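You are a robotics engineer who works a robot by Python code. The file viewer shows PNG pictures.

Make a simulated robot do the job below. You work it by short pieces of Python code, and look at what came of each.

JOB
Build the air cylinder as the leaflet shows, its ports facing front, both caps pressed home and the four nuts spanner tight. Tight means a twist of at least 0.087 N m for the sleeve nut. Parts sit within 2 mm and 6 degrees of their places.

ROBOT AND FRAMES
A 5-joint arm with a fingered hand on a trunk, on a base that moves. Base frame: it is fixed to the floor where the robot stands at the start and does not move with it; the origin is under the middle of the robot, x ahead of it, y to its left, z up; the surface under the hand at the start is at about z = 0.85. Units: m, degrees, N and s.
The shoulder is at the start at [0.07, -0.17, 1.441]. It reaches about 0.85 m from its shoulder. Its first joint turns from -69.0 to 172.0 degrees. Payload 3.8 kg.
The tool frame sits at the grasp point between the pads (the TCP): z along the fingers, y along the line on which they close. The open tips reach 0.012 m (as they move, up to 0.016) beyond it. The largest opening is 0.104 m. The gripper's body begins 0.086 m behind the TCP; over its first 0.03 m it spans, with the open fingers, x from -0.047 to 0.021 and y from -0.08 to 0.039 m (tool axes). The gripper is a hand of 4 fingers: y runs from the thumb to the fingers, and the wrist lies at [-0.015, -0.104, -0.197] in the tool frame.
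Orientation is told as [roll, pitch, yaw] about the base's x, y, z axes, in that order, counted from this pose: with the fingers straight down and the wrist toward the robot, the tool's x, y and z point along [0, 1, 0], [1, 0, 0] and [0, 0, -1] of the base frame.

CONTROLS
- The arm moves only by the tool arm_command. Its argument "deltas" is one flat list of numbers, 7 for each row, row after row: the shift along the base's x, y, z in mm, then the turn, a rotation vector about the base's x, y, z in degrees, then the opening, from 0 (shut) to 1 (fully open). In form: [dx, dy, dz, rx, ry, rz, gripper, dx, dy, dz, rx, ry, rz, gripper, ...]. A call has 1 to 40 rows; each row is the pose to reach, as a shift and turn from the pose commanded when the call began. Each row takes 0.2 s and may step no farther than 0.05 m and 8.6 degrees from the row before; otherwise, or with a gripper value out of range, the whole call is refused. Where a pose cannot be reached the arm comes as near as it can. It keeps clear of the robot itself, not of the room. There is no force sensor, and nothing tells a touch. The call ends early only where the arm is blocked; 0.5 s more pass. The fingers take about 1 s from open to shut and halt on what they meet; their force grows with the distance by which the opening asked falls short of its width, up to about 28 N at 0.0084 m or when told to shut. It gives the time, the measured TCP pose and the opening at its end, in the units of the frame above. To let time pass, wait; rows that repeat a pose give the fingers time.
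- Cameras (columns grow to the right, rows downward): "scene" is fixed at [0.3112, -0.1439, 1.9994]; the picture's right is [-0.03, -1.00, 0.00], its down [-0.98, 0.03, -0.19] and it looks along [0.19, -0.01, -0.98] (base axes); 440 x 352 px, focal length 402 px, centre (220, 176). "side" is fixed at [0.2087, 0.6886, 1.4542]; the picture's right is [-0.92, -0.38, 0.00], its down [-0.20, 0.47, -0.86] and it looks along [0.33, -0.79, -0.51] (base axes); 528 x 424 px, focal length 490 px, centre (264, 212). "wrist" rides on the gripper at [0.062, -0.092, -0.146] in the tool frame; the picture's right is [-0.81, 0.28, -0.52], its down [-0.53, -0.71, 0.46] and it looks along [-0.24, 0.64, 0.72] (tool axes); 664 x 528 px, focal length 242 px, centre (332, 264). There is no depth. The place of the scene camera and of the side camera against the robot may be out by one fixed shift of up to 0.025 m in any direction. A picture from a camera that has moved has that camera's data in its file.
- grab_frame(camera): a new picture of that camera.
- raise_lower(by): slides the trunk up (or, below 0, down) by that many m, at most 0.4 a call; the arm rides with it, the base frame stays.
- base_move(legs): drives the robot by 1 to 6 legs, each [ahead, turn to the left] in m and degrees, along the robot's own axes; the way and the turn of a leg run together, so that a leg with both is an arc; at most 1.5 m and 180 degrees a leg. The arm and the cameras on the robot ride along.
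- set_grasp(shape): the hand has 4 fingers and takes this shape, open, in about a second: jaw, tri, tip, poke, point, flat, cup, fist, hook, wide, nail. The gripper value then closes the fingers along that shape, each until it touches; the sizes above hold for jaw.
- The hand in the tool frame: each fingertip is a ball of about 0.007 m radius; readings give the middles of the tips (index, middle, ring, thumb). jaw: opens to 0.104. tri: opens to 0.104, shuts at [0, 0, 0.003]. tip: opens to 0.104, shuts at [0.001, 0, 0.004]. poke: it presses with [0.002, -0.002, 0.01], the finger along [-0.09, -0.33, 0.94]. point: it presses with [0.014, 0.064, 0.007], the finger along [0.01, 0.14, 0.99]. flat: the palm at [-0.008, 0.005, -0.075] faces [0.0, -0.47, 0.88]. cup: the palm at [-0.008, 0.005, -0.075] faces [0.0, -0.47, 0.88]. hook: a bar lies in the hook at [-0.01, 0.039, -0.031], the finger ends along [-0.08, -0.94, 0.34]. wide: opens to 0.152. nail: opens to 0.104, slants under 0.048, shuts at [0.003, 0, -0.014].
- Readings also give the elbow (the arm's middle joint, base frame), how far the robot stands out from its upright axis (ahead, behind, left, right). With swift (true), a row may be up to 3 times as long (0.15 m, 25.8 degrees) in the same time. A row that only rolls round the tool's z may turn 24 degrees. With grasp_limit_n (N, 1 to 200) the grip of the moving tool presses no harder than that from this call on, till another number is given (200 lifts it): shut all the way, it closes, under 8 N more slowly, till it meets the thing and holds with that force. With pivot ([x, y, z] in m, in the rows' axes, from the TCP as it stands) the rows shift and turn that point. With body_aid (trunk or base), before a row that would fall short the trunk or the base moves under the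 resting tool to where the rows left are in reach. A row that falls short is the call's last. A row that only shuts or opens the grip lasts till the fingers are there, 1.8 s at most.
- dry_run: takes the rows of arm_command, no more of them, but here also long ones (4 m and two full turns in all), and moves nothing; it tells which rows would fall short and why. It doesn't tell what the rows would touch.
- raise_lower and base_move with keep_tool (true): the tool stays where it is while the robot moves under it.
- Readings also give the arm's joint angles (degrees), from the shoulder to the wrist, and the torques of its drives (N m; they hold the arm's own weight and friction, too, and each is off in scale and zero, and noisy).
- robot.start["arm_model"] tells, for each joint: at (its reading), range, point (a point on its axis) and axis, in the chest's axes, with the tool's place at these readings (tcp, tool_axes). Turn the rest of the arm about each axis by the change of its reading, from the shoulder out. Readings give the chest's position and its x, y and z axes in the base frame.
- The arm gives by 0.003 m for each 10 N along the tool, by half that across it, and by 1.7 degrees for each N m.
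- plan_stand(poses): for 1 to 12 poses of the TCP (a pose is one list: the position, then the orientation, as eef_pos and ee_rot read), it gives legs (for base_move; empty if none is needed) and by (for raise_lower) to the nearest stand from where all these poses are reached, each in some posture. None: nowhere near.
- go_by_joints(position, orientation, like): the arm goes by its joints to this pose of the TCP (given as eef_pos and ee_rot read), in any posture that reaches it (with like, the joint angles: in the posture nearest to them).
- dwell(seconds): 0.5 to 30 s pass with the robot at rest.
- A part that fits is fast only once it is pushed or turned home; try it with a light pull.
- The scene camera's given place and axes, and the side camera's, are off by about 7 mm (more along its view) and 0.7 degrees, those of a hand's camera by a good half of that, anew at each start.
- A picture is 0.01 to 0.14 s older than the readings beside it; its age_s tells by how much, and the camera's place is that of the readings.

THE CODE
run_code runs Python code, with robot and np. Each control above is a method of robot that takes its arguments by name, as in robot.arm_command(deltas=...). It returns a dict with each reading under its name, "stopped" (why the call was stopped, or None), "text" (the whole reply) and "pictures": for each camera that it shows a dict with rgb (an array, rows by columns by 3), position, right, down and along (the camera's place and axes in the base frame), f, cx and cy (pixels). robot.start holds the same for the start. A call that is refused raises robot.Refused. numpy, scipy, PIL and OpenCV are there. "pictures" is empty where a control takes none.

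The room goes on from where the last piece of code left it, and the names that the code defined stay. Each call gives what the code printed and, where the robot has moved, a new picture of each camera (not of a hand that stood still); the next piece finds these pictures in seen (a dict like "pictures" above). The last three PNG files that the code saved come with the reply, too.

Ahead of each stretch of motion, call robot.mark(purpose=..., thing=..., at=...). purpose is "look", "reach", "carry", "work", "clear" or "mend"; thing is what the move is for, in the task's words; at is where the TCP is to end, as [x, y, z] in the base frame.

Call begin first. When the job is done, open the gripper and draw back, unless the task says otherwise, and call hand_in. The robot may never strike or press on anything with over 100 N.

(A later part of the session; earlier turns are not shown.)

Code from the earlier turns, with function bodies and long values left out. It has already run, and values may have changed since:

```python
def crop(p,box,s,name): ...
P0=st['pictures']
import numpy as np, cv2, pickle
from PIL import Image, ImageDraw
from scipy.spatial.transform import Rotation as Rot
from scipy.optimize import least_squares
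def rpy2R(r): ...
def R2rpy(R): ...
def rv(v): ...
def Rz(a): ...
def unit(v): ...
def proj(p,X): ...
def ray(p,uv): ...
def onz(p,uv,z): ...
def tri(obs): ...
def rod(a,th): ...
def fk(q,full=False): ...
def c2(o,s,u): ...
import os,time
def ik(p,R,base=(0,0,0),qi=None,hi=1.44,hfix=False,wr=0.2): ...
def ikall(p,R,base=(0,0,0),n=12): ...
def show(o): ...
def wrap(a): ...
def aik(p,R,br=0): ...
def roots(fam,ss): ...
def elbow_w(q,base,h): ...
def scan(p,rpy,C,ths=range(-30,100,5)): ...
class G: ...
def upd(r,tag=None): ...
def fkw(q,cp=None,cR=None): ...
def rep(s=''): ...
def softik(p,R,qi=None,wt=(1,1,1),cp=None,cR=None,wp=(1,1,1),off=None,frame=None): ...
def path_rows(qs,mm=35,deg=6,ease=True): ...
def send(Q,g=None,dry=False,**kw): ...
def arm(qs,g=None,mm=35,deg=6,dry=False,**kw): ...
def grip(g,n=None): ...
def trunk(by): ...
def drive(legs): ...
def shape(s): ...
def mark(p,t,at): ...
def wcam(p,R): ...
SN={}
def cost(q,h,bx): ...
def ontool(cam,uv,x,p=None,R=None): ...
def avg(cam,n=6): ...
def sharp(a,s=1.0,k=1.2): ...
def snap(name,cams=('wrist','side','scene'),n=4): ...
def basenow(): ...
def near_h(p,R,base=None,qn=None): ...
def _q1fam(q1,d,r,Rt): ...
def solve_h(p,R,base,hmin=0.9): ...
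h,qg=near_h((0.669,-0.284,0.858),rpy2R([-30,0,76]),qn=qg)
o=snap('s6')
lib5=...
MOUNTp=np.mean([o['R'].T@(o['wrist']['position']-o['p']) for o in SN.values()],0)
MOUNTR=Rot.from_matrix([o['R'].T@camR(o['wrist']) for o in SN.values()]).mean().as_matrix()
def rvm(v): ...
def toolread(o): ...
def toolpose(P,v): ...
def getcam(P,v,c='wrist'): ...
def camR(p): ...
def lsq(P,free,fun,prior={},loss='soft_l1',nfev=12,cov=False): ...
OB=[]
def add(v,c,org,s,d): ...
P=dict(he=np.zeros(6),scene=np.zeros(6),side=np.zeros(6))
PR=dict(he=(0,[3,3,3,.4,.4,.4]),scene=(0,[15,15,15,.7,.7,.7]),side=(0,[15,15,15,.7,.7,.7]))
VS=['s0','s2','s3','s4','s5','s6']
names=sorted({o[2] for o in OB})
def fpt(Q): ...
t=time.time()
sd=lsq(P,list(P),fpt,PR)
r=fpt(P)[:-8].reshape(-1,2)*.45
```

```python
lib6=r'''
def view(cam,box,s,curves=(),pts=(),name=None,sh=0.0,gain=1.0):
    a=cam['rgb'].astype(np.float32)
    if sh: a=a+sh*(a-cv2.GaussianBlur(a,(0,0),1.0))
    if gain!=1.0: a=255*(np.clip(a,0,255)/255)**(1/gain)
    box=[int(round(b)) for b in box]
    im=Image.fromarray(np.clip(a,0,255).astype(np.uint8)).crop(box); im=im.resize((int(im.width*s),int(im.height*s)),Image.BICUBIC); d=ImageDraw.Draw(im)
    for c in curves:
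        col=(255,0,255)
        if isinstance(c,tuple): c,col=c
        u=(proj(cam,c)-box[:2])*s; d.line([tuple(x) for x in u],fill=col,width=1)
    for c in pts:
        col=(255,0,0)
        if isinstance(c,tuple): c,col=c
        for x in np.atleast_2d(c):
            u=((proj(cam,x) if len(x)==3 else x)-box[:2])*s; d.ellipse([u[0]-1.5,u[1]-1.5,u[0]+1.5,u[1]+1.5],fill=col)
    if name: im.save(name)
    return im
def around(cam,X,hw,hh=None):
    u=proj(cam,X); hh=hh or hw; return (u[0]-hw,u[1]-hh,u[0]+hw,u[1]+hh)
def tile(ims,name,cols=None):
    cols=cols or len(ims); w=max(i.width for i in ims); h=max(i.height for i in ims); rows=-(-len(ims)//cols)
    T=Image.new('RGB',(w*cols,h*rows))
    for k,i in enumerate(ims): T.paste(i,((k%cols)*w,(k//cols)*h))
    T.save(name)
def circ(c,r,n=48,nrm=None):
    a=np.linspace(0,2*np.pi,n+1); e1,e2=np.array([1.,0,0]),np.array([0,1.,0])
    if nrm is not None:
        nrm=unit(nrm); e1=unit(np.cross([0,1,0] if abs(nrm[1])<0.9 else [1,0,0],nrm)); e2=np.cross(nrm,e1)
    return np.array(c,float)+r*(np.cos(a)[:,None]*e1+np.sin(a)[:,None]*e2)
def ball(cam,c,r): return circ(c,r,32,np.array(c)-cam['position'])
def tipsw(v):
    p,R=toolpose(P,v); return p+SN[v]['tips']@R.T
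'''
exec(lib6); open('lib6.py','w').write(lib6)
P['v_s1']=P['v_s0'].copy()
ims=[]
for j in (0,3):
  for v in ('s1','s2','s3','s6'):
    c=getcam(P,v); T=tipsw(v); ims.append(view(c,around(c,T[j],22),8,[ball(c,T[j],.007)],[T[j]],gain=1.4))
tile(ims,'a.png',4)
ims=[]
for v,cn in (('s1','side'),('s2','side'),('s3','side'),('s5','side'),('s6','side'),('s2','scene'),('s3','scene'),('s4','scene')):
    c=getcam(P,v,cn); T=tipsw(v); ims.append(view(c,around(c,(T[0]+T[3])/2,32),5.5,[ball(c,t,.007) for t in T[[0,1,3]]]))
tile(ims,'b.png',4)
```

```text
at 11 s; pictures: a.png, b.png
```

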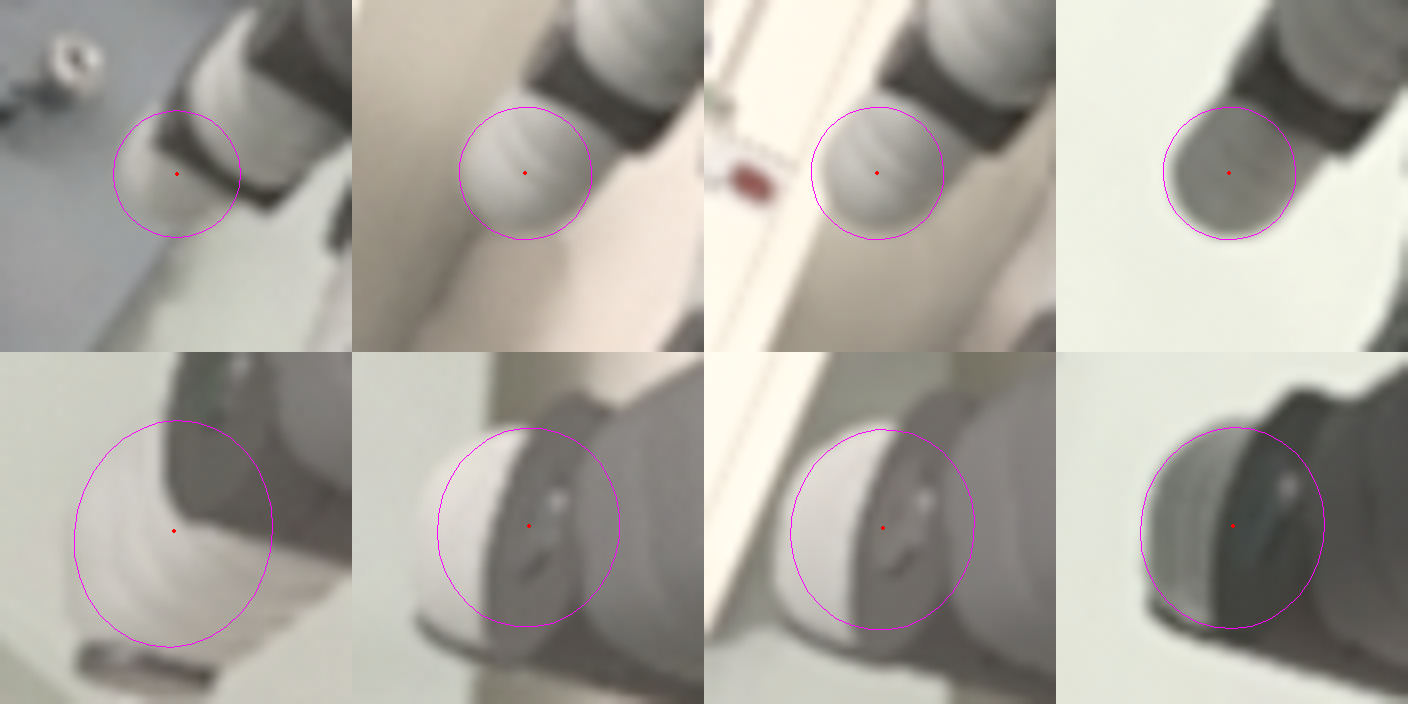

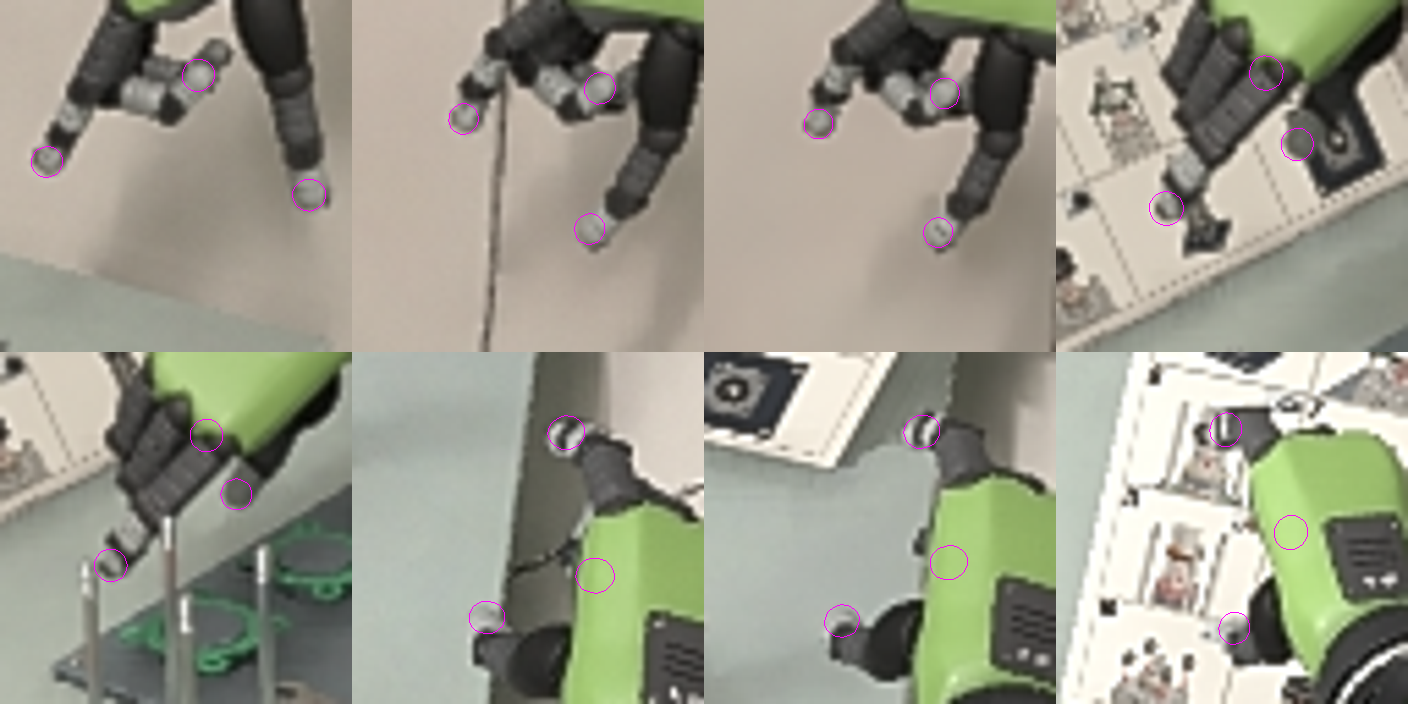

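```python
lib7=r'''
from matplotlib.path import Path as MPath
''' if False else ''
lib7+=r'''
HAND=np.array([(330,262),(362,225),(396,196),(410,188),(450,190),(520,205),(580,210),(664,222),(664,528),(575,528),(555,430),(490,400),(452,335),(392,384),(345,398),(295,390),(296,355),(345,338),(356,300),(335,286)],np.float32)
def inhand(uv): return np.array([cv2.pointPolygonTest(HAND,(float(a),float(b)),False)>=0 for a,b in uv])
CH=dict(green=(-.7,1,-.3),blue=(-.8,-.2,1),orange=(1,0,-1),red=(1,-.6,-.4),lum=(.33,.34,.33),dark=(-.33,-.34,-.33),yellow=(.5,.5,-1))
# edge elements: dict(f=function(P,cam)->(pts mm,(outward) normals), ch=channel or None)
def e_circ(c,r,z0,z1,cam,n=24,hole=False,mode='sil',ax=None):
    """silhouette of an extruded circle; mode sil: outline, top: top edge only, far: top edge where wall hidden, near: top edge where wall seen, bot: bottom edge where wall seen"""
    a=(np.arange(n)+.5)*2*np.pi/n; d=np.stack([np.cos(a),np.sin(a),0*a],1); up=np.array([0,0,1.])
    if ax is not None: Rr=rvm(np.array([ax[0],ax[1],0.])); d=d@Rr.T; up=Rr[:,2]
    X=np.array([c[0],c[1],z1])+r*d; N=-d if hole else d
    face=((cam['position']*1e3-X)*N).sum(1)>0; T=np.cross(up,d)
    if mode in('sil','bot'): X=X+np.where(face,z0-z1,0)[:,None]*up
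    ok={'sil':face|~face,'top':face|~face,'far':~face,'near':face,'bot':face}[mode]
    return X,T,N,ok
def e_line(a,b,n=10,N=(0,0,1),m=0.08):
    a=np.array(a,float);b=np.array(b,float); t=np.linspace(m,1-m,n)[:,None]
    return a+t*(b-a),np.tile(unit(b-a),(n,1)),np.tile(np.array(N,float),(n,1)),np.ones(n,bool)
def e_cyl(a,b,r,cam,n=8):
    a=np.array(a,float);b=np.array(b,float); t=unit(b-a); v=cam['position']*1e3-a; v=v-t*(v@t); D=np.linalg.norm(v); v/=D; w=np.cross(t,v); k=r/D
    o=[e_line(a+r*N,b+r*N,n,N,0.0) for s in (1,-1) for N in [k*v+s*np.sqrt(1-k*k)*w]]
    return tuple(np.concatenate(x) for x in zip(*o))
def e_box(c,yaw,hx,hy,z0,z1,cam,n=10,mode='sil'):
    Rr=Rz(yaw); C=[np.array([c[0],c[1],0])+Rr@[sx*hx,sy*hy,0] for sx,sy in((1,1),(-1,1),(-1,-1),(1,-1))]; o=[]
    for i in range(4):
        a,b=C[i],C[(i+1)%4]; N=np.cross(unit(b-a),[0,0,1]); face=(cam['position']*1e3-a)@N>0
        z=z0 if (face and mode in('sil','bot')) else z1
        e=e_line(a+[0,0,z],b+[0,0,z],n,N); ok={'sil':True,'top':True,'far':not face,'near':face,'bot':face}[mode]
        o.append(e[:3]+(e[3]&ok,))
    return tuple(np.concatenate(x) for x in zip(*o))
def occl(X,cam,prims,eps=0.6):
    """prims: ('c',x,y,r,z0,z1) or ('b',x,y,yaw,hx,hy,z0,z1) in mm"""
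    C=cam['position']*1e3; d=C-X; hid=np.zeros(len(X),bool)
    with np.errstate(all='ignore'):
      for p in prims:
        z0,z1=p[-2]+eps,p[-1]-eps; ta=(z0-X[:,2])/d[:,2]; tb=(z1-X[:,2])/d[:,2]; lo=np.maximum(np.minimum(ta,tb),0); hi=np.minimum(np.maximum(ta,tb),1)
        o=X[:,:2]-[p[1],p[2]]
        if p[0]=='c':
            own=np.abs(np.linalg.norm(o,axis=1)-p[3])<eps; r=np.where(own,p[3]-eps,p[3]+1.0)
            A=(d[:,:2]**2).sum(1);B=(o*d[:,:2]).sum(1);Cc=(o*o).sum(1)-r*r; ds=B*B-A*Cc; s=np.sqrt(np.maximum(ds,0))
            lo=np.maximum(lo,(-B-s)/A);hi=np.minimum(hi,(-B+s)/A); hid|=(ds>0)&(hi>lo)
        else:
            Rr=Rz(p[3])[:2,:2]; oo=o@Rr; dd=d[:,:2]@Rr
            for j in(0,1):
                h=p[4+j]-eps; ta=(-h-oo[:,j])/dd[:,j]; tb=(h-oo[:,j])/dd[:,j]; lo=np.maximum(lo,np.minimum(ta,tb)); hi=np.minimum(hi,np.maximum(ta,tb))
            hid|=hi>lo
    return hid
def find_edges(cam,E,ch,rad,prims=(),thr=6,hand=True,mask=None):
    X,T,N,ok=E; Xm=X*1e-3; u=proj(cam,Xm); t=proj(cam,Xm+1e-4*T)-u; t/=np.linalg.norm(t,axis=1,keepdims=True)+1e-12; n=np.stack([-t[:,1],t[:,0]],1)
    n*=np.sign(((proj(cam,Xm+1e-4*N)-u)*n).sum(1)+1e-12)[:,None]; Hh,Ww=cam['rgb'].shape[:2]
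    ok=ok&((Xm-cam['position'])@cam['along']>0.02)&(u[:,0]>4)&(u[:,1]>4)&(u[:,0]<Ww-4)&(u[:,1]<Hh-4)
    if hand and cam['kind']=='wrist': ok=ok&~inhand(u)
    if mask is not None: ok=ok&~mask(u)
    if len(prims): ok=ok&~occl(X,cam,prims)
    i=np.where(ok)[0]
    if not len(i): return i,np.zeros((0,2)),np.zeros((0,2))
    s=np.arange(-rad-1,rad+1.01,0.25); img=cam['rgb'].astype(np.float32); prof=0
    for k in(-.7,0,.7):
        g=u[i,None]+s[None,:,None]*n[i,None]+k*t[i,None]-0.5
        prof=prof+cv2.remap(img,g[...,0].astype(np.float32),g[...,1].astype(np.float32),cv2.INTER_CUBIC,borderMode=cv2.BORDER_REPLICATE)/3
    dp=(prof[:,4:]-prof[:,:-4]); ss=s[2:-2]
    gm=np.linalg.norm(dp,axis=2)/1.7 if ch is None else -(dp@np.array(CH[ch],np.float32))
    pk=(gm[:,1:-1]>=gm[:,:-2])&(gm[:,1:-1]>gm[:,2:]); sc=np.where(pk,gm[:,1:-1]*np.exp(-0.5*(ss[1:-1]/(0.8*rad))**2),-1); j=sc.argmax(1)+1; r=np.arange(len(i))
    a,b,c=gm[r,j-1],gm[r,j],gm[r,j+1]; off=ss[j]+0.25*np.clip(0.5*(a-c)/(a-2*b+c-1e-9),-1,1); good=(b>thr)&(sc.max(1)>0)
    return i[good],(u[i]+off[:,None]*n[i])[good],n[i][good]
def efit(P,free,items,prior={},rads=(3,2,1.2),extra=None,sig=0.5,prims=None,nfev=3,verbose=True,**kw):
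    """items: list of (view,camname,modelfun); modelfun(P,cam,view)->list of (E,channel)"""
    for rad in rads:
        M=[]
        for v,cn,mf in items:
            cam=getcam(P,v,cn); pr=prims(P,v) if prims else ()
            M.append([find_edges(cam,E,ch,rad,pr,**kw) for E,ch in mf(P,cam,v)])
        def fun(Q):
            r=[]
            for (v,cn,mf),m in zip(items,M):
                if not sum(len(x[0]) for x in m): continue
                cam=getcam(Q,v,cn); X=np.concatenate([E[0][x[0]] for (E,ch),x in zip(mf(Q,cam,v),m)])
                r.append(((proj(cam,X*1e-3)-np.concatenate([x[1] for x in m]))*np.concatenate([x[2] for x in m])).sum(1)/sig)
            if extra: r.append(extra(Q))
            return np.concatenate(r)
        sd=lsq(P,free,fun,prior,loss='cauchy',nfev=nfev)
    r=fun(P)*sig
    if verbose: print('n',len(r),'med|r| %.2f'%np.median(np.abs(r)))
    G.M=M; G.items=items; return sd
def showfit(k,box,s,name=None,**kw):
    v,cn,mf=G.items[k]; cam=getcam(P,v,cn); pts=[]
    for (E,ch),m in zip(mf(P,cam,v),G.M[k]):
        if len(m[0]): pts+=[(m[1],(255,255,0)),(E[0][m[0]]*1e-3,(255,0,255))]
    if len(box)==2: box=around(cam,np.array(box[0])*1e-3,box[1])
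    return view(cam,box,s,pts=pts,name=name,**kw)
def sq(c,yaw,h): return [np.array(c[:2])+(Rz(yaw)@[sx*h,sy*h,0])[:2] for sx,sy in((1,1),(-1,1),(-1,-1),(1,-1))]
def m_gasket(key):
    def f(P,cam,v):
        g=P[key]; Ro,Ri,re,rh,hs,t=P['gd']; z=g[2]
        E=e_circ(g,Ro,z-t,z,cam,40); a=(np.degrees(np.arctan2(E[2][:,1],E[2][:,0]))-g[3])%90; o=[(E[:3]+(E[3]&(np.abs(a-45)>14),),'green'),(e_circ(g,Ri,z,z,cam,32,True,'far'),'green')]
        for e in sq(g,g[3],hs):
            E=e_circ(e,re,z-t,z,cam,12); o+=[(E[:3]+(E[3]&((E[2][:,:2]@unit(e-g[:2]))>-0.45),),'green'),(e_circ(e,rh,z-t,z,cam,8,True),'green')]
        return o
    return f
def m_fix(P,cam,v):
    f=P['fx']; hs,rr,zt=P['fr']; hx,hy,zp,hb,zb=P['fb']; rs,zs=P['fs']; o=[]
    for e in sq(f,f[2],hs): o.append((e_cyl([*e,zb+8],[*e,zt-16],rr,cam,10),None))
    o+=[(e_box(f,f[2],hx,hy,P['zT'],zp,cam,10),'dark'),(e_box(f,f[2],hb,hb,zp,zb,cam,6,'near'),'lum'),(e_circ(f,rs,zb,zs,cam,24,mode='near'),'lum')]
    return o
def m_trays(P,cam,v):
    return [(e_box(P[k],P[k][2],P[k][3],P[k][4],P['zT'],P['zt'],cam,20),'dark') for k in('rt','lt')]
def m_tube(P,cam,v):
    x,y,r,ri,z1=P['tube']; return [(e_cyl([x,y,z1-80],[x,y,z1-5],r,cam,10),None),(e_circ((x,y),ri,z1,z1,cam,24,True,'top'),'lum')]
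def m_rod(P,cam,v):
    x,y,r,z1=P['rod']; return [(e_cyl([x,y,z1-105],[x,y,z1-25],r,cam,10),None)]
def prims0(P,v):
    f=P['fx']; hs,rr,zt=P['fr']; hx,hy,zp,hb,zb=P['fb']
    o=[('c',*e,rr,zb,zt) for e in sq(f,f[2],hs)]+[('b',*f,hb,hb,zp,zb),('b',*f,hx,hy,P['zT'],zp)]
    x,y,r,ri,z1=P['tube']; o.append(('c',x,y,r,P['zt'],z1)); x,y,r,z1=P['rod']; o+=[('c',x,y,r,P['zt'],z1),('c',x,y,17,P['zt'],P['zt']+16)]
    return o
def both(*fs): return lambda P,cam,v:sum([f(P,cam,v) for f in fs],[])
'''
exec(lib7); open('lib7.py','w').write(lib7)
X=lambda k:P['x_'+k]
P.update(g1=np.array([656.2,-280.1,872,-13.7]),g2=np.array([634.9,-362.2,872.,-14.5]),gd=np.array([27,20.,6.,3.3,23,1.5]),fx=np.array([578.3,-97.2,-14.]),fr=np.array([23,3,1011.]),fb=np.array([49,59,864,29,888.]),fs=np.array([19.5,895]),zT=856.,zt=859.5,
 rt=np.array([*((X('rtFL')+X('rtBR'))/2)[:2],-14,148,168]),lt=np.array([*((X('ltFL')+X('ltBR'))/2)[:2],-14,118,158]),tube=np.array([612.5,-443.8,23.5,20,959.7]),rod=np.array([595.4,-521.2,6,1018.3]))
mall=both(m_gasket('g1'),m_gasket('g2'),m_fix,m_trays,m_tube,m_rod)
items=[('s0','wrist',mall),('s2','wrist',mall),('s3','wrist',mall),('s5','wrist',mall),('s6','wrist',mall),('s0','scene',mall),('s0','side',mall)]
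t=time.time()
sd=efit(P,['g1','g2','gd','fx','fr','fb','fs','zT','zt','rt','lt','tube','rod'],items,prior=dict(fr=([23,3,1011],[2,1,.1]),rod=(P['rod'].copy(),[3,3,2,.1])),prims=prims0,rads=(3,2),nfev=2)
print(time.time()-t)
for k in sd: print(k,np.round(P[k],2),sd[k].round(2))
showfit(4,(100,0,360,190),5,'a.png');showfit(4,(110,240,330,520),4,'b.png')
```

```text
n 2404 med|r| 0.22
10.221370220184326
g1 [ 656.45 -280.44  871.93  -14.12] [0.1  0.06 0.14 0.11]
g2 [ 635.86 -362.8   871.66  -14.22] [0.07 0.03 0.12 0.07]
gd [26.88 19.82  6.62  3.25 22.5   1.19] [0.04 0.06 0.04 0.04 0.03 0.13]
fx [579.01 -97.24 -14.09] [0.04 0.1  0.07]
fr [  22.31    2.62 1011.  ] [0.04 0.04 0.1 ]
fb [ 49.58  59.71 862.42  29.48 887.91] [0.1  0.19 0.24 0.43 0.37]
fs [ 17.97 895.98] [0.18 0.22]
zT 854.03 [0.15]
zt 858.57 [0.16]
rt [ 530.21 -373.05  -14.21  149.78  170.12] [0.1  0.09 0.04 0.11 0.11]
lt [634.35 165.18 -14.05 120.01 159.18] [0.13 0.12 0.06 0.14 0.15]
tube [ 613.42 -444.78   23.4    19.6   959.71] [0.14 0.06 0.07 0.06 0.19]
rod [ 595.07 -522.42    7.78 1018.3 ] [0.32 0.12 0.07 0.1 ]
at 11 s; pictures: a.png, b.png
```

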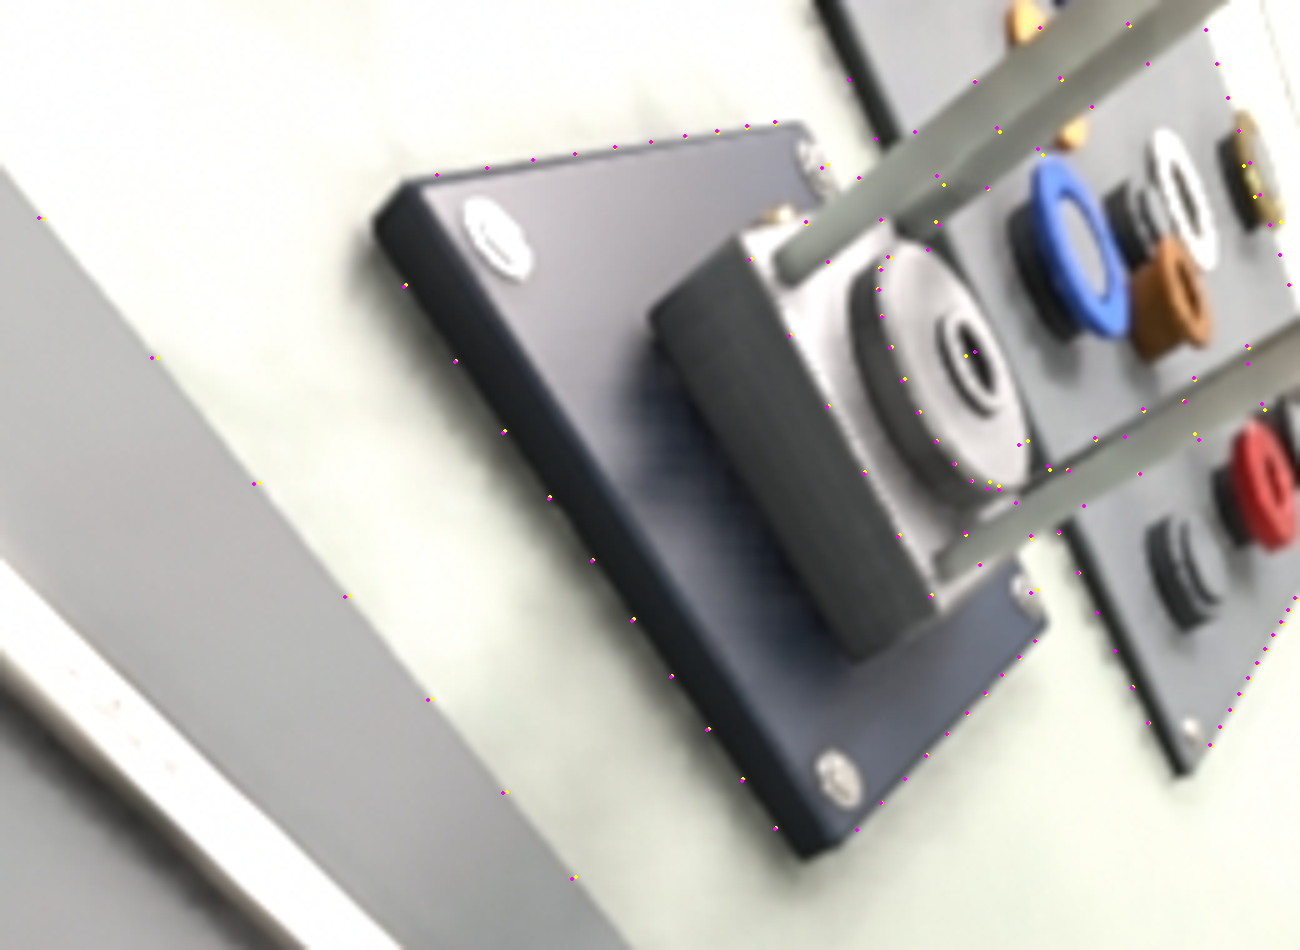

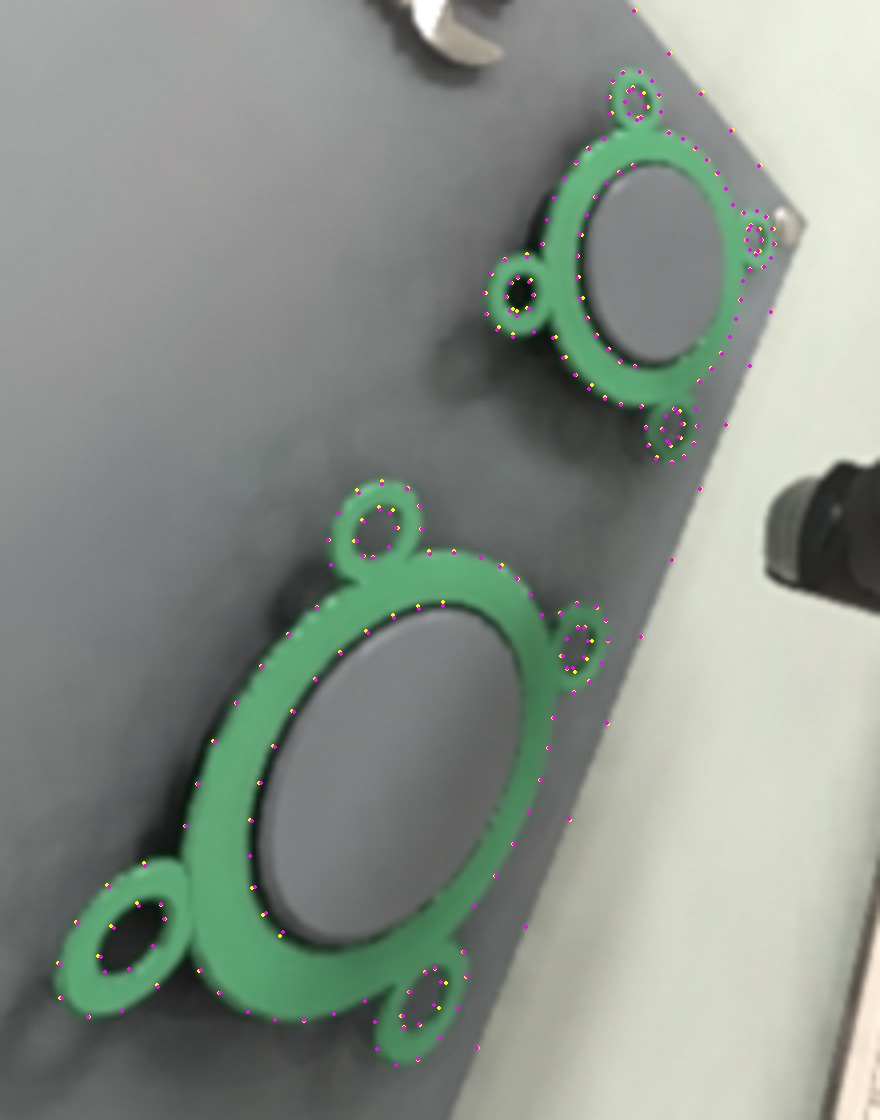

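```python
lib7=lib7.replace("img=cam['rgb'].astype(np.float32); prof=0","img=cam['rgb'].astype(np.float32); prof=0; img=255*(img/255)**G.gam if G.gam!=1 else img")
lib7+=r'''
def m_tip(P,cam,v):
    if cam['kind']!='wrist': return []
    p,R=toolpose(P,v); c=(p+R@SN[v]['tips'][0])*1e3; w=unit(c-cam['position']*1e3); e1=unit(np.cross(w,cam['down'])); e2=np.cross(w,e1)
    a=np.radians(np.linspace(*G.tiparc,12)); N=np.cos(a)[:,None]*e1*np.sign(e1@cam['right'])+np.sin(a)[:,None]*e2*np.sign(e2@cam['down'])
    return [((c+P['rtip']*N,np.cross(w,N),N,np.ones(12,bool)),None)]
'''
exec(lib7); open('lib7.py','w').write(lib7); G.gam=1.0;G.tiparc=(40,205);P['rtip']=6.5
mall=both(m_gasket('g1'),m_gasket('g2'),m_fix,m_trays,m_tube,m_rod)
items=[('s0','wrist',mall),('s2','wrist',mall),('s3','wrist',mall),('s5','wrist',mall),('s6','wrist',mall),('s0','scene',mall),('s0','side',mall)]
def ftip(Q):
    r=[]
    for v,u in TIPOBS: 
        p,R=toolpose(Q,v); r.append((proj(getcam(Q,v),p+R@SN[v]['tips'][0])-u)/0.25)
    return np.ravel(r)
TIPOBS=[]
for v in ('s2','s3','s6'):
    c=getcam(P,v); E=m_tip(P,c,v)[0][0]; i,u,n=find_edges(c,E,None,2,hand=False)
    s=least_squares(lambda x:np.linalg.norm(u-x[:2],axis=1)-x[2],[*u.mean(0),7.5],loss='soft_l1',f_scale=.2); print(v,s.x,proj(c,tipsw(v)[0])); TIPOBS.append((v,s.x[:2]))
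for gam in (1.0,2.0):
    G.gam=gam;t=time.time()
    free=['g1','g2','gd','fx','fr','fb','fs','zT','zt','rt','lt','tube','rod','he','scene','side']+['v_'+v for v in ('s0','s2','s3','s5','s6')]
    sd=efit(P,free,items,prior=dict(PR,fr=([23,3,1011],[2,1,.1]),rod=(P['rod'].copy(),[3,3,2,.1])),prims=prims0,rads=(1.5,1.2),nfev=2,extra=ftip)
    print(time.time()-t)
    for k in free[:16]: print(k,np.round(P[k],2),end=' ')
    print(sd['he'])
```

```text
s2 [345.2392 270.9808   8.2485] [344.6799 271.6558]
s3 [345.2532 271.3385   7.7454] [344.6799 271.6558]
s6 [345.2446 271.8256   7.8202] [344.6799 271.6558]
n 2376 med|r| 0.15
23.7402560710907
g1 [ 655.65 -280.74  872.39  -14.18] g2 [ 634.87 -362.58  872.47  -14.18] gd [26.71 19.7   6.59  3.25 22.33  1.09] fx [579.02 -97.42 -14.16] fr [  22.31    2.58 1011.  ] fb [ 49.26  59.74 863.46  28.52 887.42] fs [ 17.89 896.04] zT 854.29 zt 858.92 rt [ 529.99 -372.76  -14.25  149.23  169.64] lt [635.05 164.71 -14.15 119.36 159.29] tube [ 614.26 -444.55   23.33   19.64  959.06] rod [ 595.14 -521.97    7.79 1018.3 ] he [ 0.18  3.5   6.32 -0.54  0.25  0.35] scene [-5.19 -2.66 13.21  0.3   0.31 -0.1 ] side [ -7.27 -13.93   3.02   0.13  -0.4   -0.14] [0.3911 0.4374 0.5412 0.06   0.0536 0.0792]
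n 2449 med|r| 0.13
30.00998282432556
g1 [ 655.58 -280.62  872.49  -14.17] g2 [ 634.84 -362.44  872.46  -14.22] gd [26.44 20.17  6.39  3.54 22.32  0.66] fx [579.05 -97.53 -14.14] fr [  22.29    2.64 1011.  ] fb [ 49.29  59.65 863.78  28.42 887.72] fs [ 17.87 896.46] zT 853.98 zt 859.2 rt [ 529.88 -372.78  -14.25  149.11  169.56] lt [635.2  164.4  -14.19 119.22 159.25] tube [ 614.03 -444.55   23.3    19.84  959.17] rod [ 594.77 -521.83    7.84 1018.3 ] he [ 0.15  3.56  6.3  -0.53  0.27  0.36] scene [-6.06 -2.8  12.92  0.3   0.27 -0.12] side [ -6.58 -13.93   2.89   0.13  -0.4   -0.18] [0.3905 0.4367 0.5408 0.0596 0.0534 0.0792]
at 11 s; pictures: none, as the robot has not moved
```

```python
lib8=r'''
def chestfilt():
    L=[]
    for l in G.log[G.ib:]:
        if not L or np.abs(l['cp']-L[-1]['cp']).max()>1e-6: L.append(l)
    G.cp=np.r_[np.mean([l['cp'][:2] for l in L],0),G.hc]; G.cR=Rz(np.mean([np.degrees(np.arctan2(l['cR'][1,0],l['cR'][0,0])) for l in L]))
_upd0=globals().get('_upd0',upd)
def upd(r,tag=None):
    _upd0(r,tag); G.log[-1]['hc']=G.hc; G.hr=G.h; chestfilt(); G.h=G.hc
def trunk(by,**kw):
    r=robot.raise_lower(by=float(by),**kw); G.hc+=by; upd(r)
    if abs(G.hr-G.hc)>0.004: print('TRUNK differs',G.hr,G.hc); G.hc=G.hr; chestfilt(); G.h=G.hc
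def drive(legs,**kw):
    r=robot.base_move(legs=[[float(a),float(b)] for a,b in legs],**kw); G.ib=len(G.log); upd(r)
def setcorr(v):
    p,R=toolpose(P,v); pm,Rm=fkw(G.q); G.dp=p-pm; G.dR=R@Rm.T
    print('corr mm',np.round(G.dp*1e3,2),'deg',np.round(np.degrees(Rot.from_matrix(G.dR).as_rotvec()),2))
def now():
    pm,Rm=fkw(G.q); return pm+G.dp,G.dR@Rm
def plan(X,R,off=(0,0,0),qn=None,base=None):
    """tool point off at world X with tool orientation R -> (dh,q)"""
    p=np.array(X,float)-R@np.array(off,float)-G.dp; h,q=near_h(p,G.dR.T@R,base,qn)
    if h is None: raise Exception('no IK')
    return h-G.hc,q
def at(q,dh=0,off=(0,0,0)):
    pm,Rm=fkw(q); return pm+G.dp+[0,0,dh]+G.dR@Rm@np.array(off,float)
def locate(v,mf,free=(),prior={},rads=(3,1.8,1.2),prims=None,more=(),**kw):
    P['v_'+v]=np.zeros(6); PR['v_'+v]=(0,[.6,.6,.6,.1,.1,.1])
    sd=efit(P,['v_'+v]+list(free),[(v,'wrist',mf)]+list(more),prior=dict(PR,**prior),rads=rads,prims=prims or G.prims,nfev=2,**kw); print(v,P['v_'+v].round(2),'+-',sd['v_'+v].round(2))
    for k in free: print(' ',k,np.round(P[k],2),'+-',sd[k].round(2))
    return sd
def save(): pickle.dump(dict(P=P,PR=PR,log=G.log,q=G.q,hc=G.hc,g=G.g),open('state.pkl','wb'))
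'''
exec(lib8); open('lib8.py','w').write(lib8)
G.gam=1.6; G.hc=1.4408-0.09; G.ib=[i for i,l in enumerate(G.log) if l['base'][2]>20][0]; chestfilt(); G.h=G.hc; G.prims=prims0; print(G.cp,basenow())
setcorr('s6')
MID=np.array([0.0003,-0.0005,0.0037])
Rg=rpy2R([-30,0,75.8]); dh,q=plan([*P['g1'][:2]*1e-3,0.8716],Rg,MID); print(dh,q,at(q))
mark('reach','green gasket',at(q,dh))
arm(q); trunk(dh); rep(); o=snap('s7')
mst=both(m_gasket('g2'),m_fix,m_trays)
locate('s7',both(mst,m_gasket('g1'))); setcorr('s7'); print(tipsw('s7')[[0,3]])
c=getcam(P,'s7'); T=tipsw('s7'); view(c,(240,220,420,420),5,[ball(c,T[0],.0065),ball(c,T[3],.0075)],name='a.png',gain=1.3)
```

```text
[ 0.1112 -0.0005  1.3508] [ 0.1112 -0.0005 24.1626]
corr mm [0.06 0.77 0.57] deg [ 0.09 -0.04 -0.17]
-0.03504767201472614 [-47.1787  81.9874  95.7359   7.4193  25.0941] [ 0.6542 -0.2797  0.91  ]
 t12.9 p [ 0.6545 -0.2804  0.8741] rpy [-30.   -0.1  75.8] w0.0694 h1.3158 base [ 0.1083 -0.0036 24.1   ] | meas-model mm [ 0.6  0.3 -0.3] deg [ 0.2 -0.1 -0.2]
n 287 med|r| 0.24
s7 [ 0.56  0.43  0.61 -0.04  0.    0.13] +- [0.08 0.05 0.06 0.03 0.03 0.03]
corr mm [-0.12  1.21  0.57] deg [ 0.18 -0.03 -0.12]
[[ 0.666  -0.2391  0.8712]
 [ 0.6437 -0.3218  0.8717]]
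at 13 s; pictures: scene, wrist, side, a.png
```

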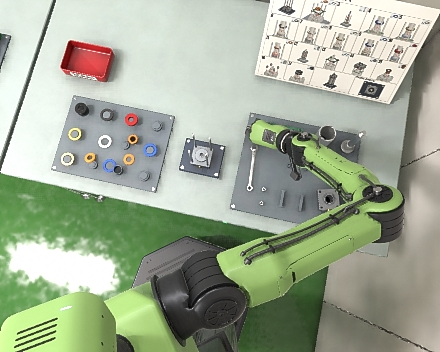

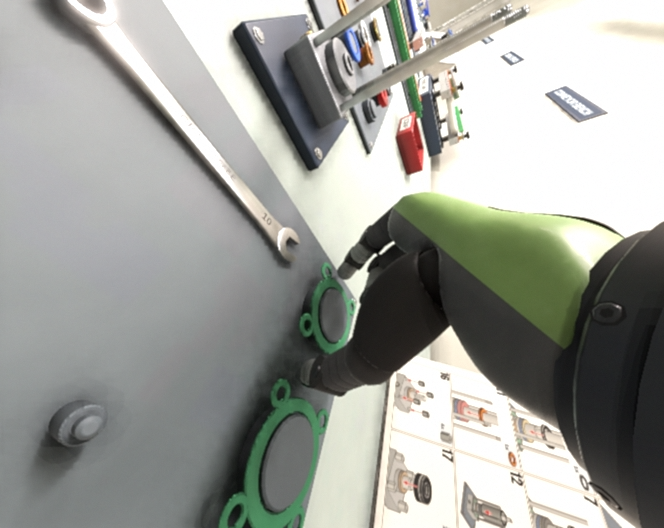

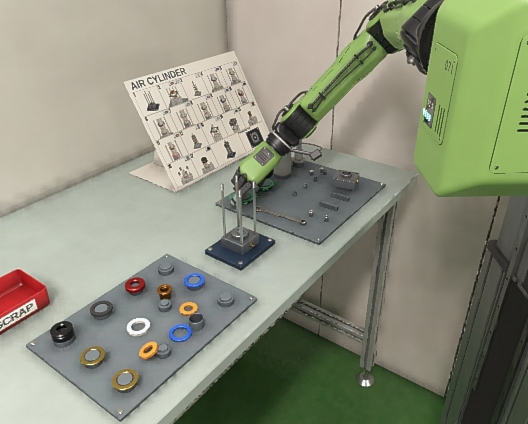

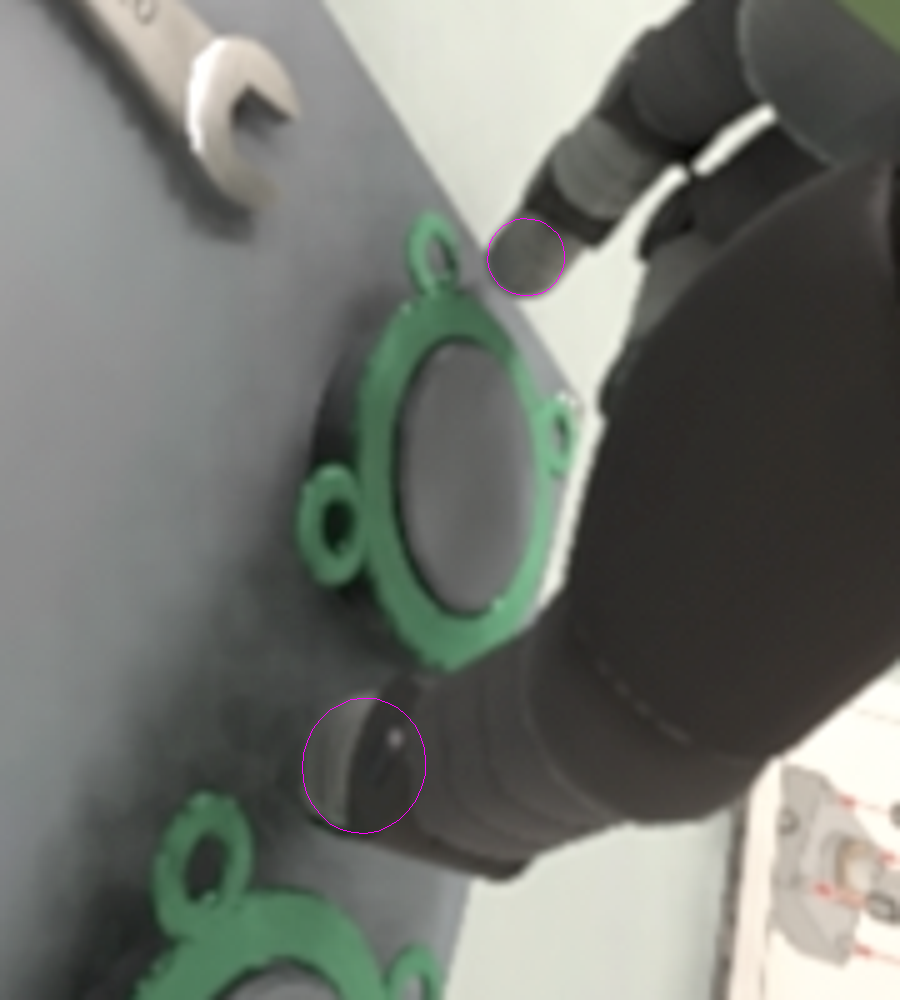

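```python
grip(0.0,5); rep(); print(G.tips); o=snap('s8')
mark('carry','green gasket',(0.579,-0.0975,1.0))
trunk(0.04); rep(); print(G.tips); o=snap('s9')
ims=[]
for v in ('s8','s9'):
    c=getcam(P,v); T=tipsw(v); ims.append(view(c,(270,235,390,400),5,[ball(c,T[0],.0065),ball(c,T[3],.0075)],gain=1.3))
tile(ims,'a.png')
```

```text
t14.6 p [ 0.6546 -0.2802  0.8741] rpy [-30.   -0.2  75.8] w0.0485 h1.3158 base [ 0.1083 -0.0036 24.1   ] | meas-model mm [ 0.8  0.6 -0.3] deg [ 0.3 -0.1 -0.2]
[[ 0.0002  0.0309  0.0037]
 [-0.0086 -0.0049 -0.0508]
 [-0.025  -0.0068 -0.0613]
 [-0.0001 -0.0324  0.0031]]
 t15.7 p [ 0.6547 -0.2791  0.9127] rpy [-29.9  -0.1  75.7] w0.0218 h1.3558 base [ 0.1083 -0.0036 24.1   ] | meas-model mm [ 0.8  1.5 -1.7] deg [ 0.2  0.  -0.3]
[[ 0.0001  0.0183  0.0039]
 [-0.0095 -0.0036 -0.0473]
 [-0.0252 -0.0074 -0.0561]
 [-0.0002 -0.0208  0.0028]]
at 16 s; pictures: scene, wrist, side, a.png
```

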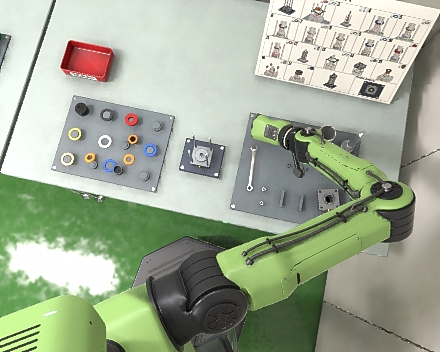

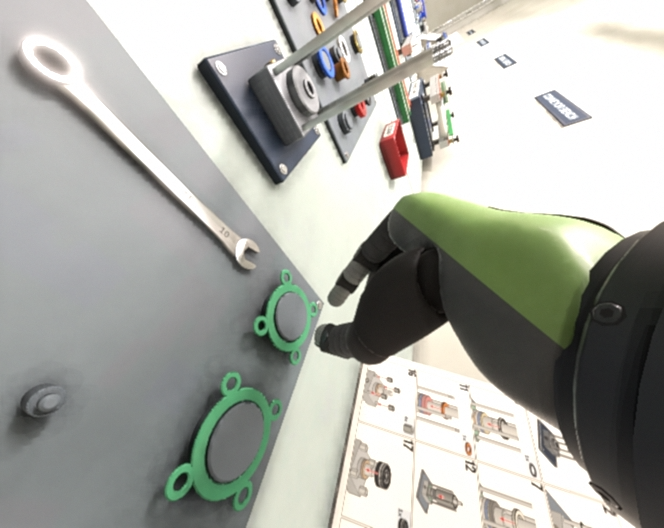

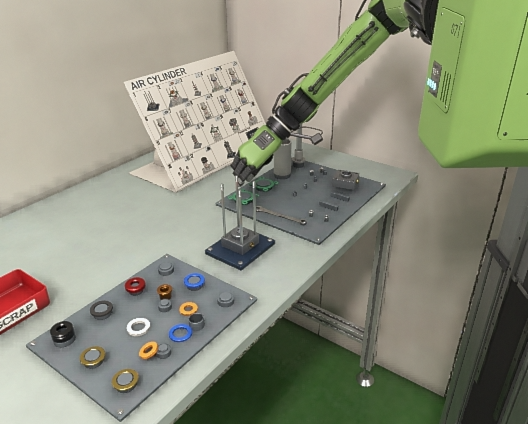

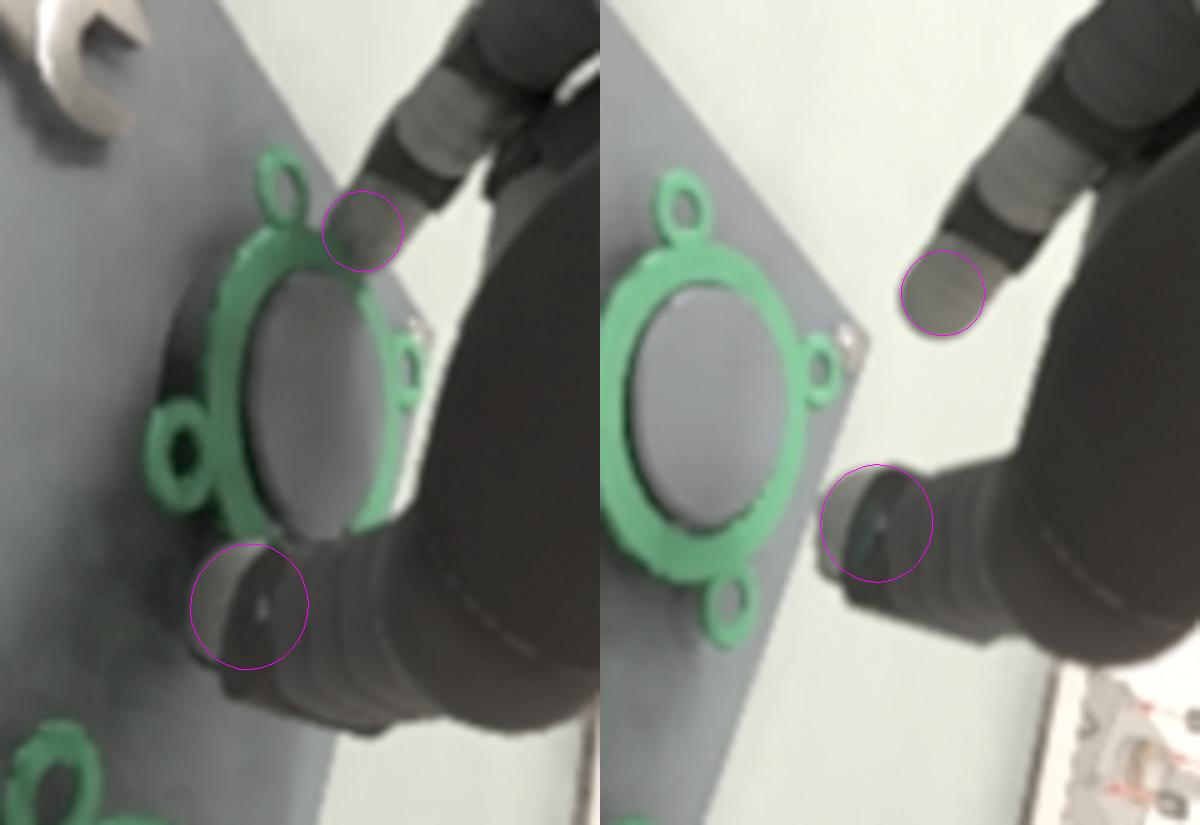

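```python
def gcurves(g):
    Ro,Ri,re,rh,hs,t=P['gd']; c=np.array(g[:3])
    return [(circ(c*1e-3,Ro*1e-3),(255,255,0)),(circ(c*1e-3,Ri*1e-3),(255,255,0))]+[(circ(np.r_[e,g[2]]*1e-3,re*1e-3),(255,255,0)) for e in sq(g,g[3],hs)]
locate('s8',mst); locate('s9',mst)
for v in ('s7','s8','s9'):
    Q=dict(P); efit(Q,['g1'],[(v,'wrist',m_gasket('g1'))],prior=dict(g1=(P['g1'].copy(),[3,3,.3,3])),rads=(2,1.2),prims=prims0); print(v,Q['g1'],tipsw(v)[[0,3]].ravel())
ims=[]
for v in ('s7','s8'):
    c=getcam(P,v); T=tipsw(v); ims.append(view(c,(315,255,365,305),14,[ball(c,T[0],.0067)]+gcurves(P['g1'])[:1] if v=='s7' else [],gain=1.5,sh=1))
for v in ('s7','s8'):
    c=getcam(P,v,'side'); T=tipsw(v); ims.append(view(c,(217,170,267,220),14,[ball(c,T[0],.0067)]+gcurves(P['g1'])[:1],gain=1.3,sh=.6))
tile(ims,'a.png',2)
```

```text
n 217 med|r| 0.25
s8 [ 0.48  0.48  0.66 -0.05 -0.02  0.14] +- [0.08 0.05 0.07 0.03 0.03 0.03]
n 271 med|r| 0.19
s9 [-0.35 -0.78  1.   -0.02 -0.04  0.07] +- [0.06 0.05 0.07 0.03 0.04 0.02]
n 65 med|r| 0.21
s7 [ 655.4919 -280.6721  872.5689  -13.8836] [ 0.666  -0.2391  0.8712  0.6437 -0.3218  0.8717]
n 60 med|r| 0.21
s8 [ 655.3523 -281.5152  872.57    -15.0452] [ 0.6629 -0.2496  0.8718  0.6474 -0.3109  0.8723]
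n 99 med|r| 0.16
s9 [ 655.5852 -281.319   872.4543  -14.2544] [ 0.6597 -0.2633  0.9108  0.6499 -0.3011  0.9118]
at 16 s; pictures: a.png
```

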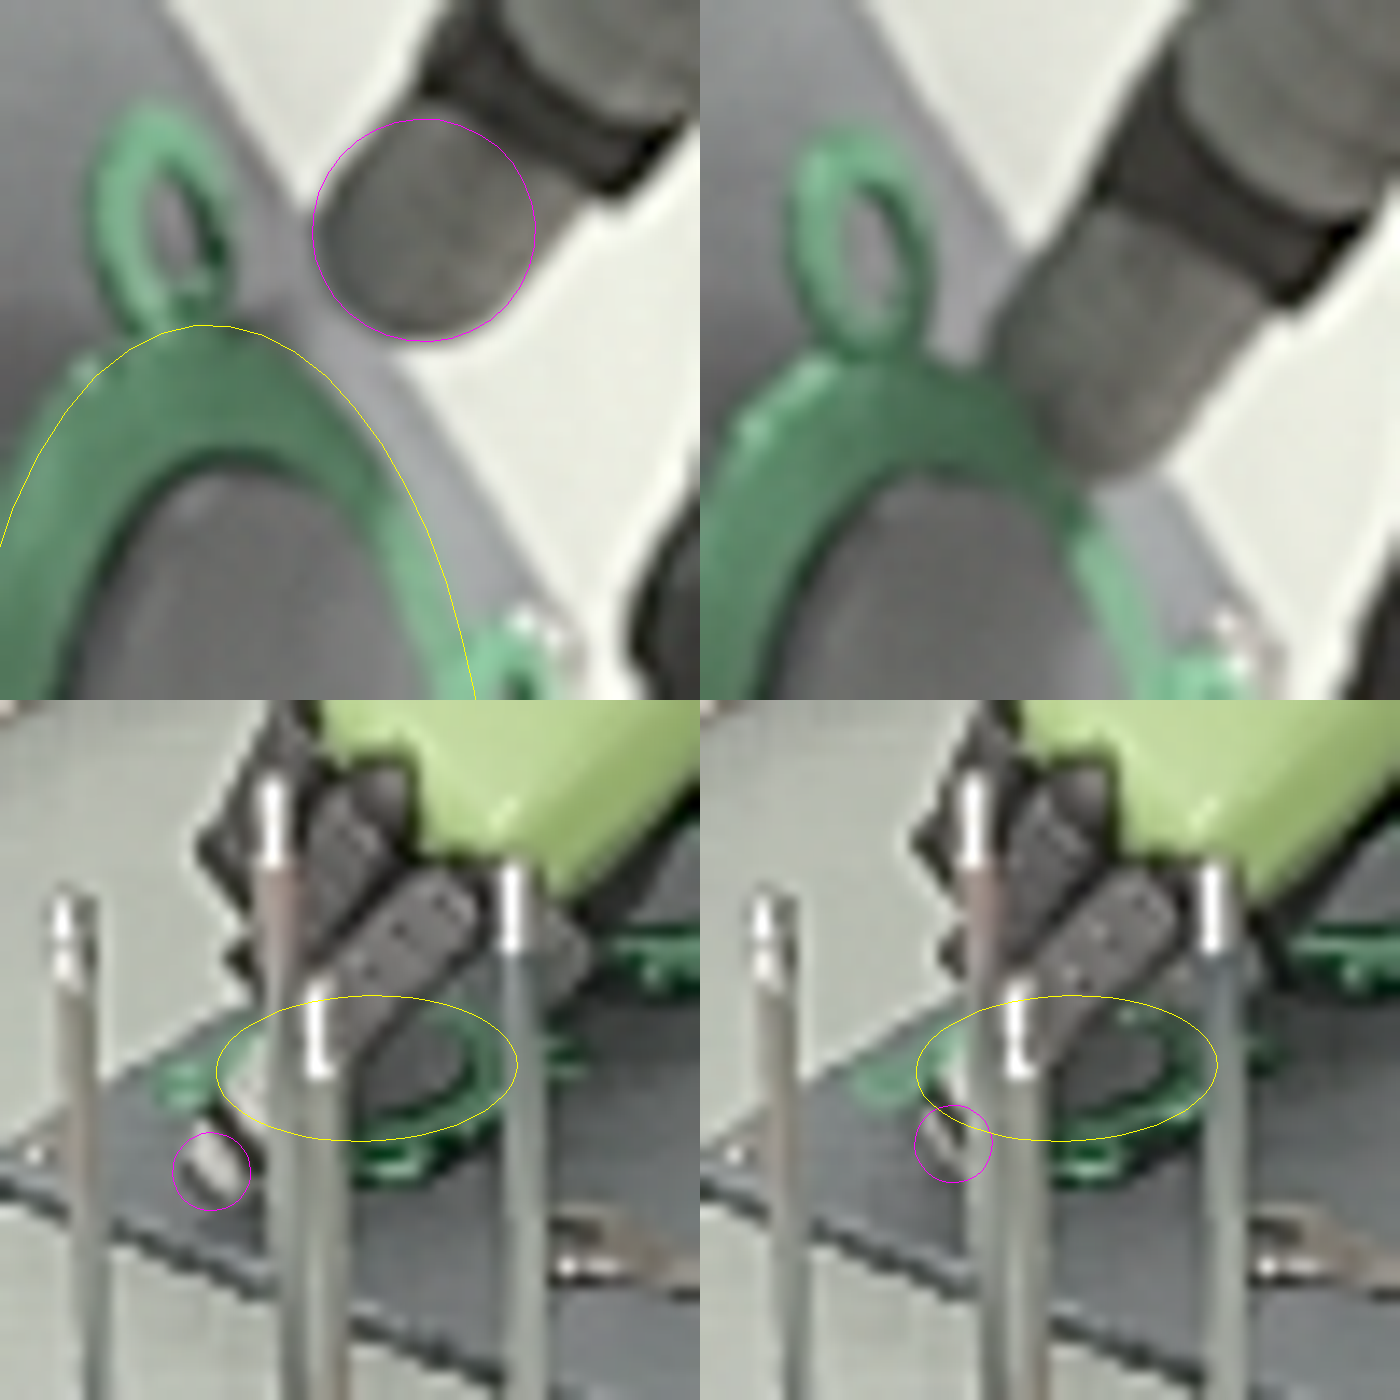

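```python
P['g1']=np.array([655.58,-281.3,872.5,-14.25])
ims=[]
for v,g,hw in (('s7','g1',45),('s7','g2',90),('s9','g1',45),('s8','g1',45)):
    c=getcam(P,v); gg=P[g]; cv=[(circ([*gg[:2]*1e-3,.859],r*1e-3),col) for r,col in ((22,(255,0,0)),(24,(0,255,255)),(26,(255,255,0)))]
    ims.append(view(c,around(c,gg[:3]*1e-3-[0,0,.005],hw),630/2/hw,cv,gain=1.8,sh=.7))
tile(ims,'a.png',2)
for l in G.log[-4:]: print(l['t'],l['tq'],l['w'])
```

```text
11.8 [ 4.96 10.04  0.55  0.35  0.02] 0.0694
12.9 [ 4.77  9.36  0.9   0.28 -0.04] 0.0694
14.6 [ 4.92  9.7   0.09 -0.06  0.04] 0.0485
15.7 [ 5.82 10.05  1.04  0.24  0.08] 0.0218
at 16 s; pictures: a.png
```

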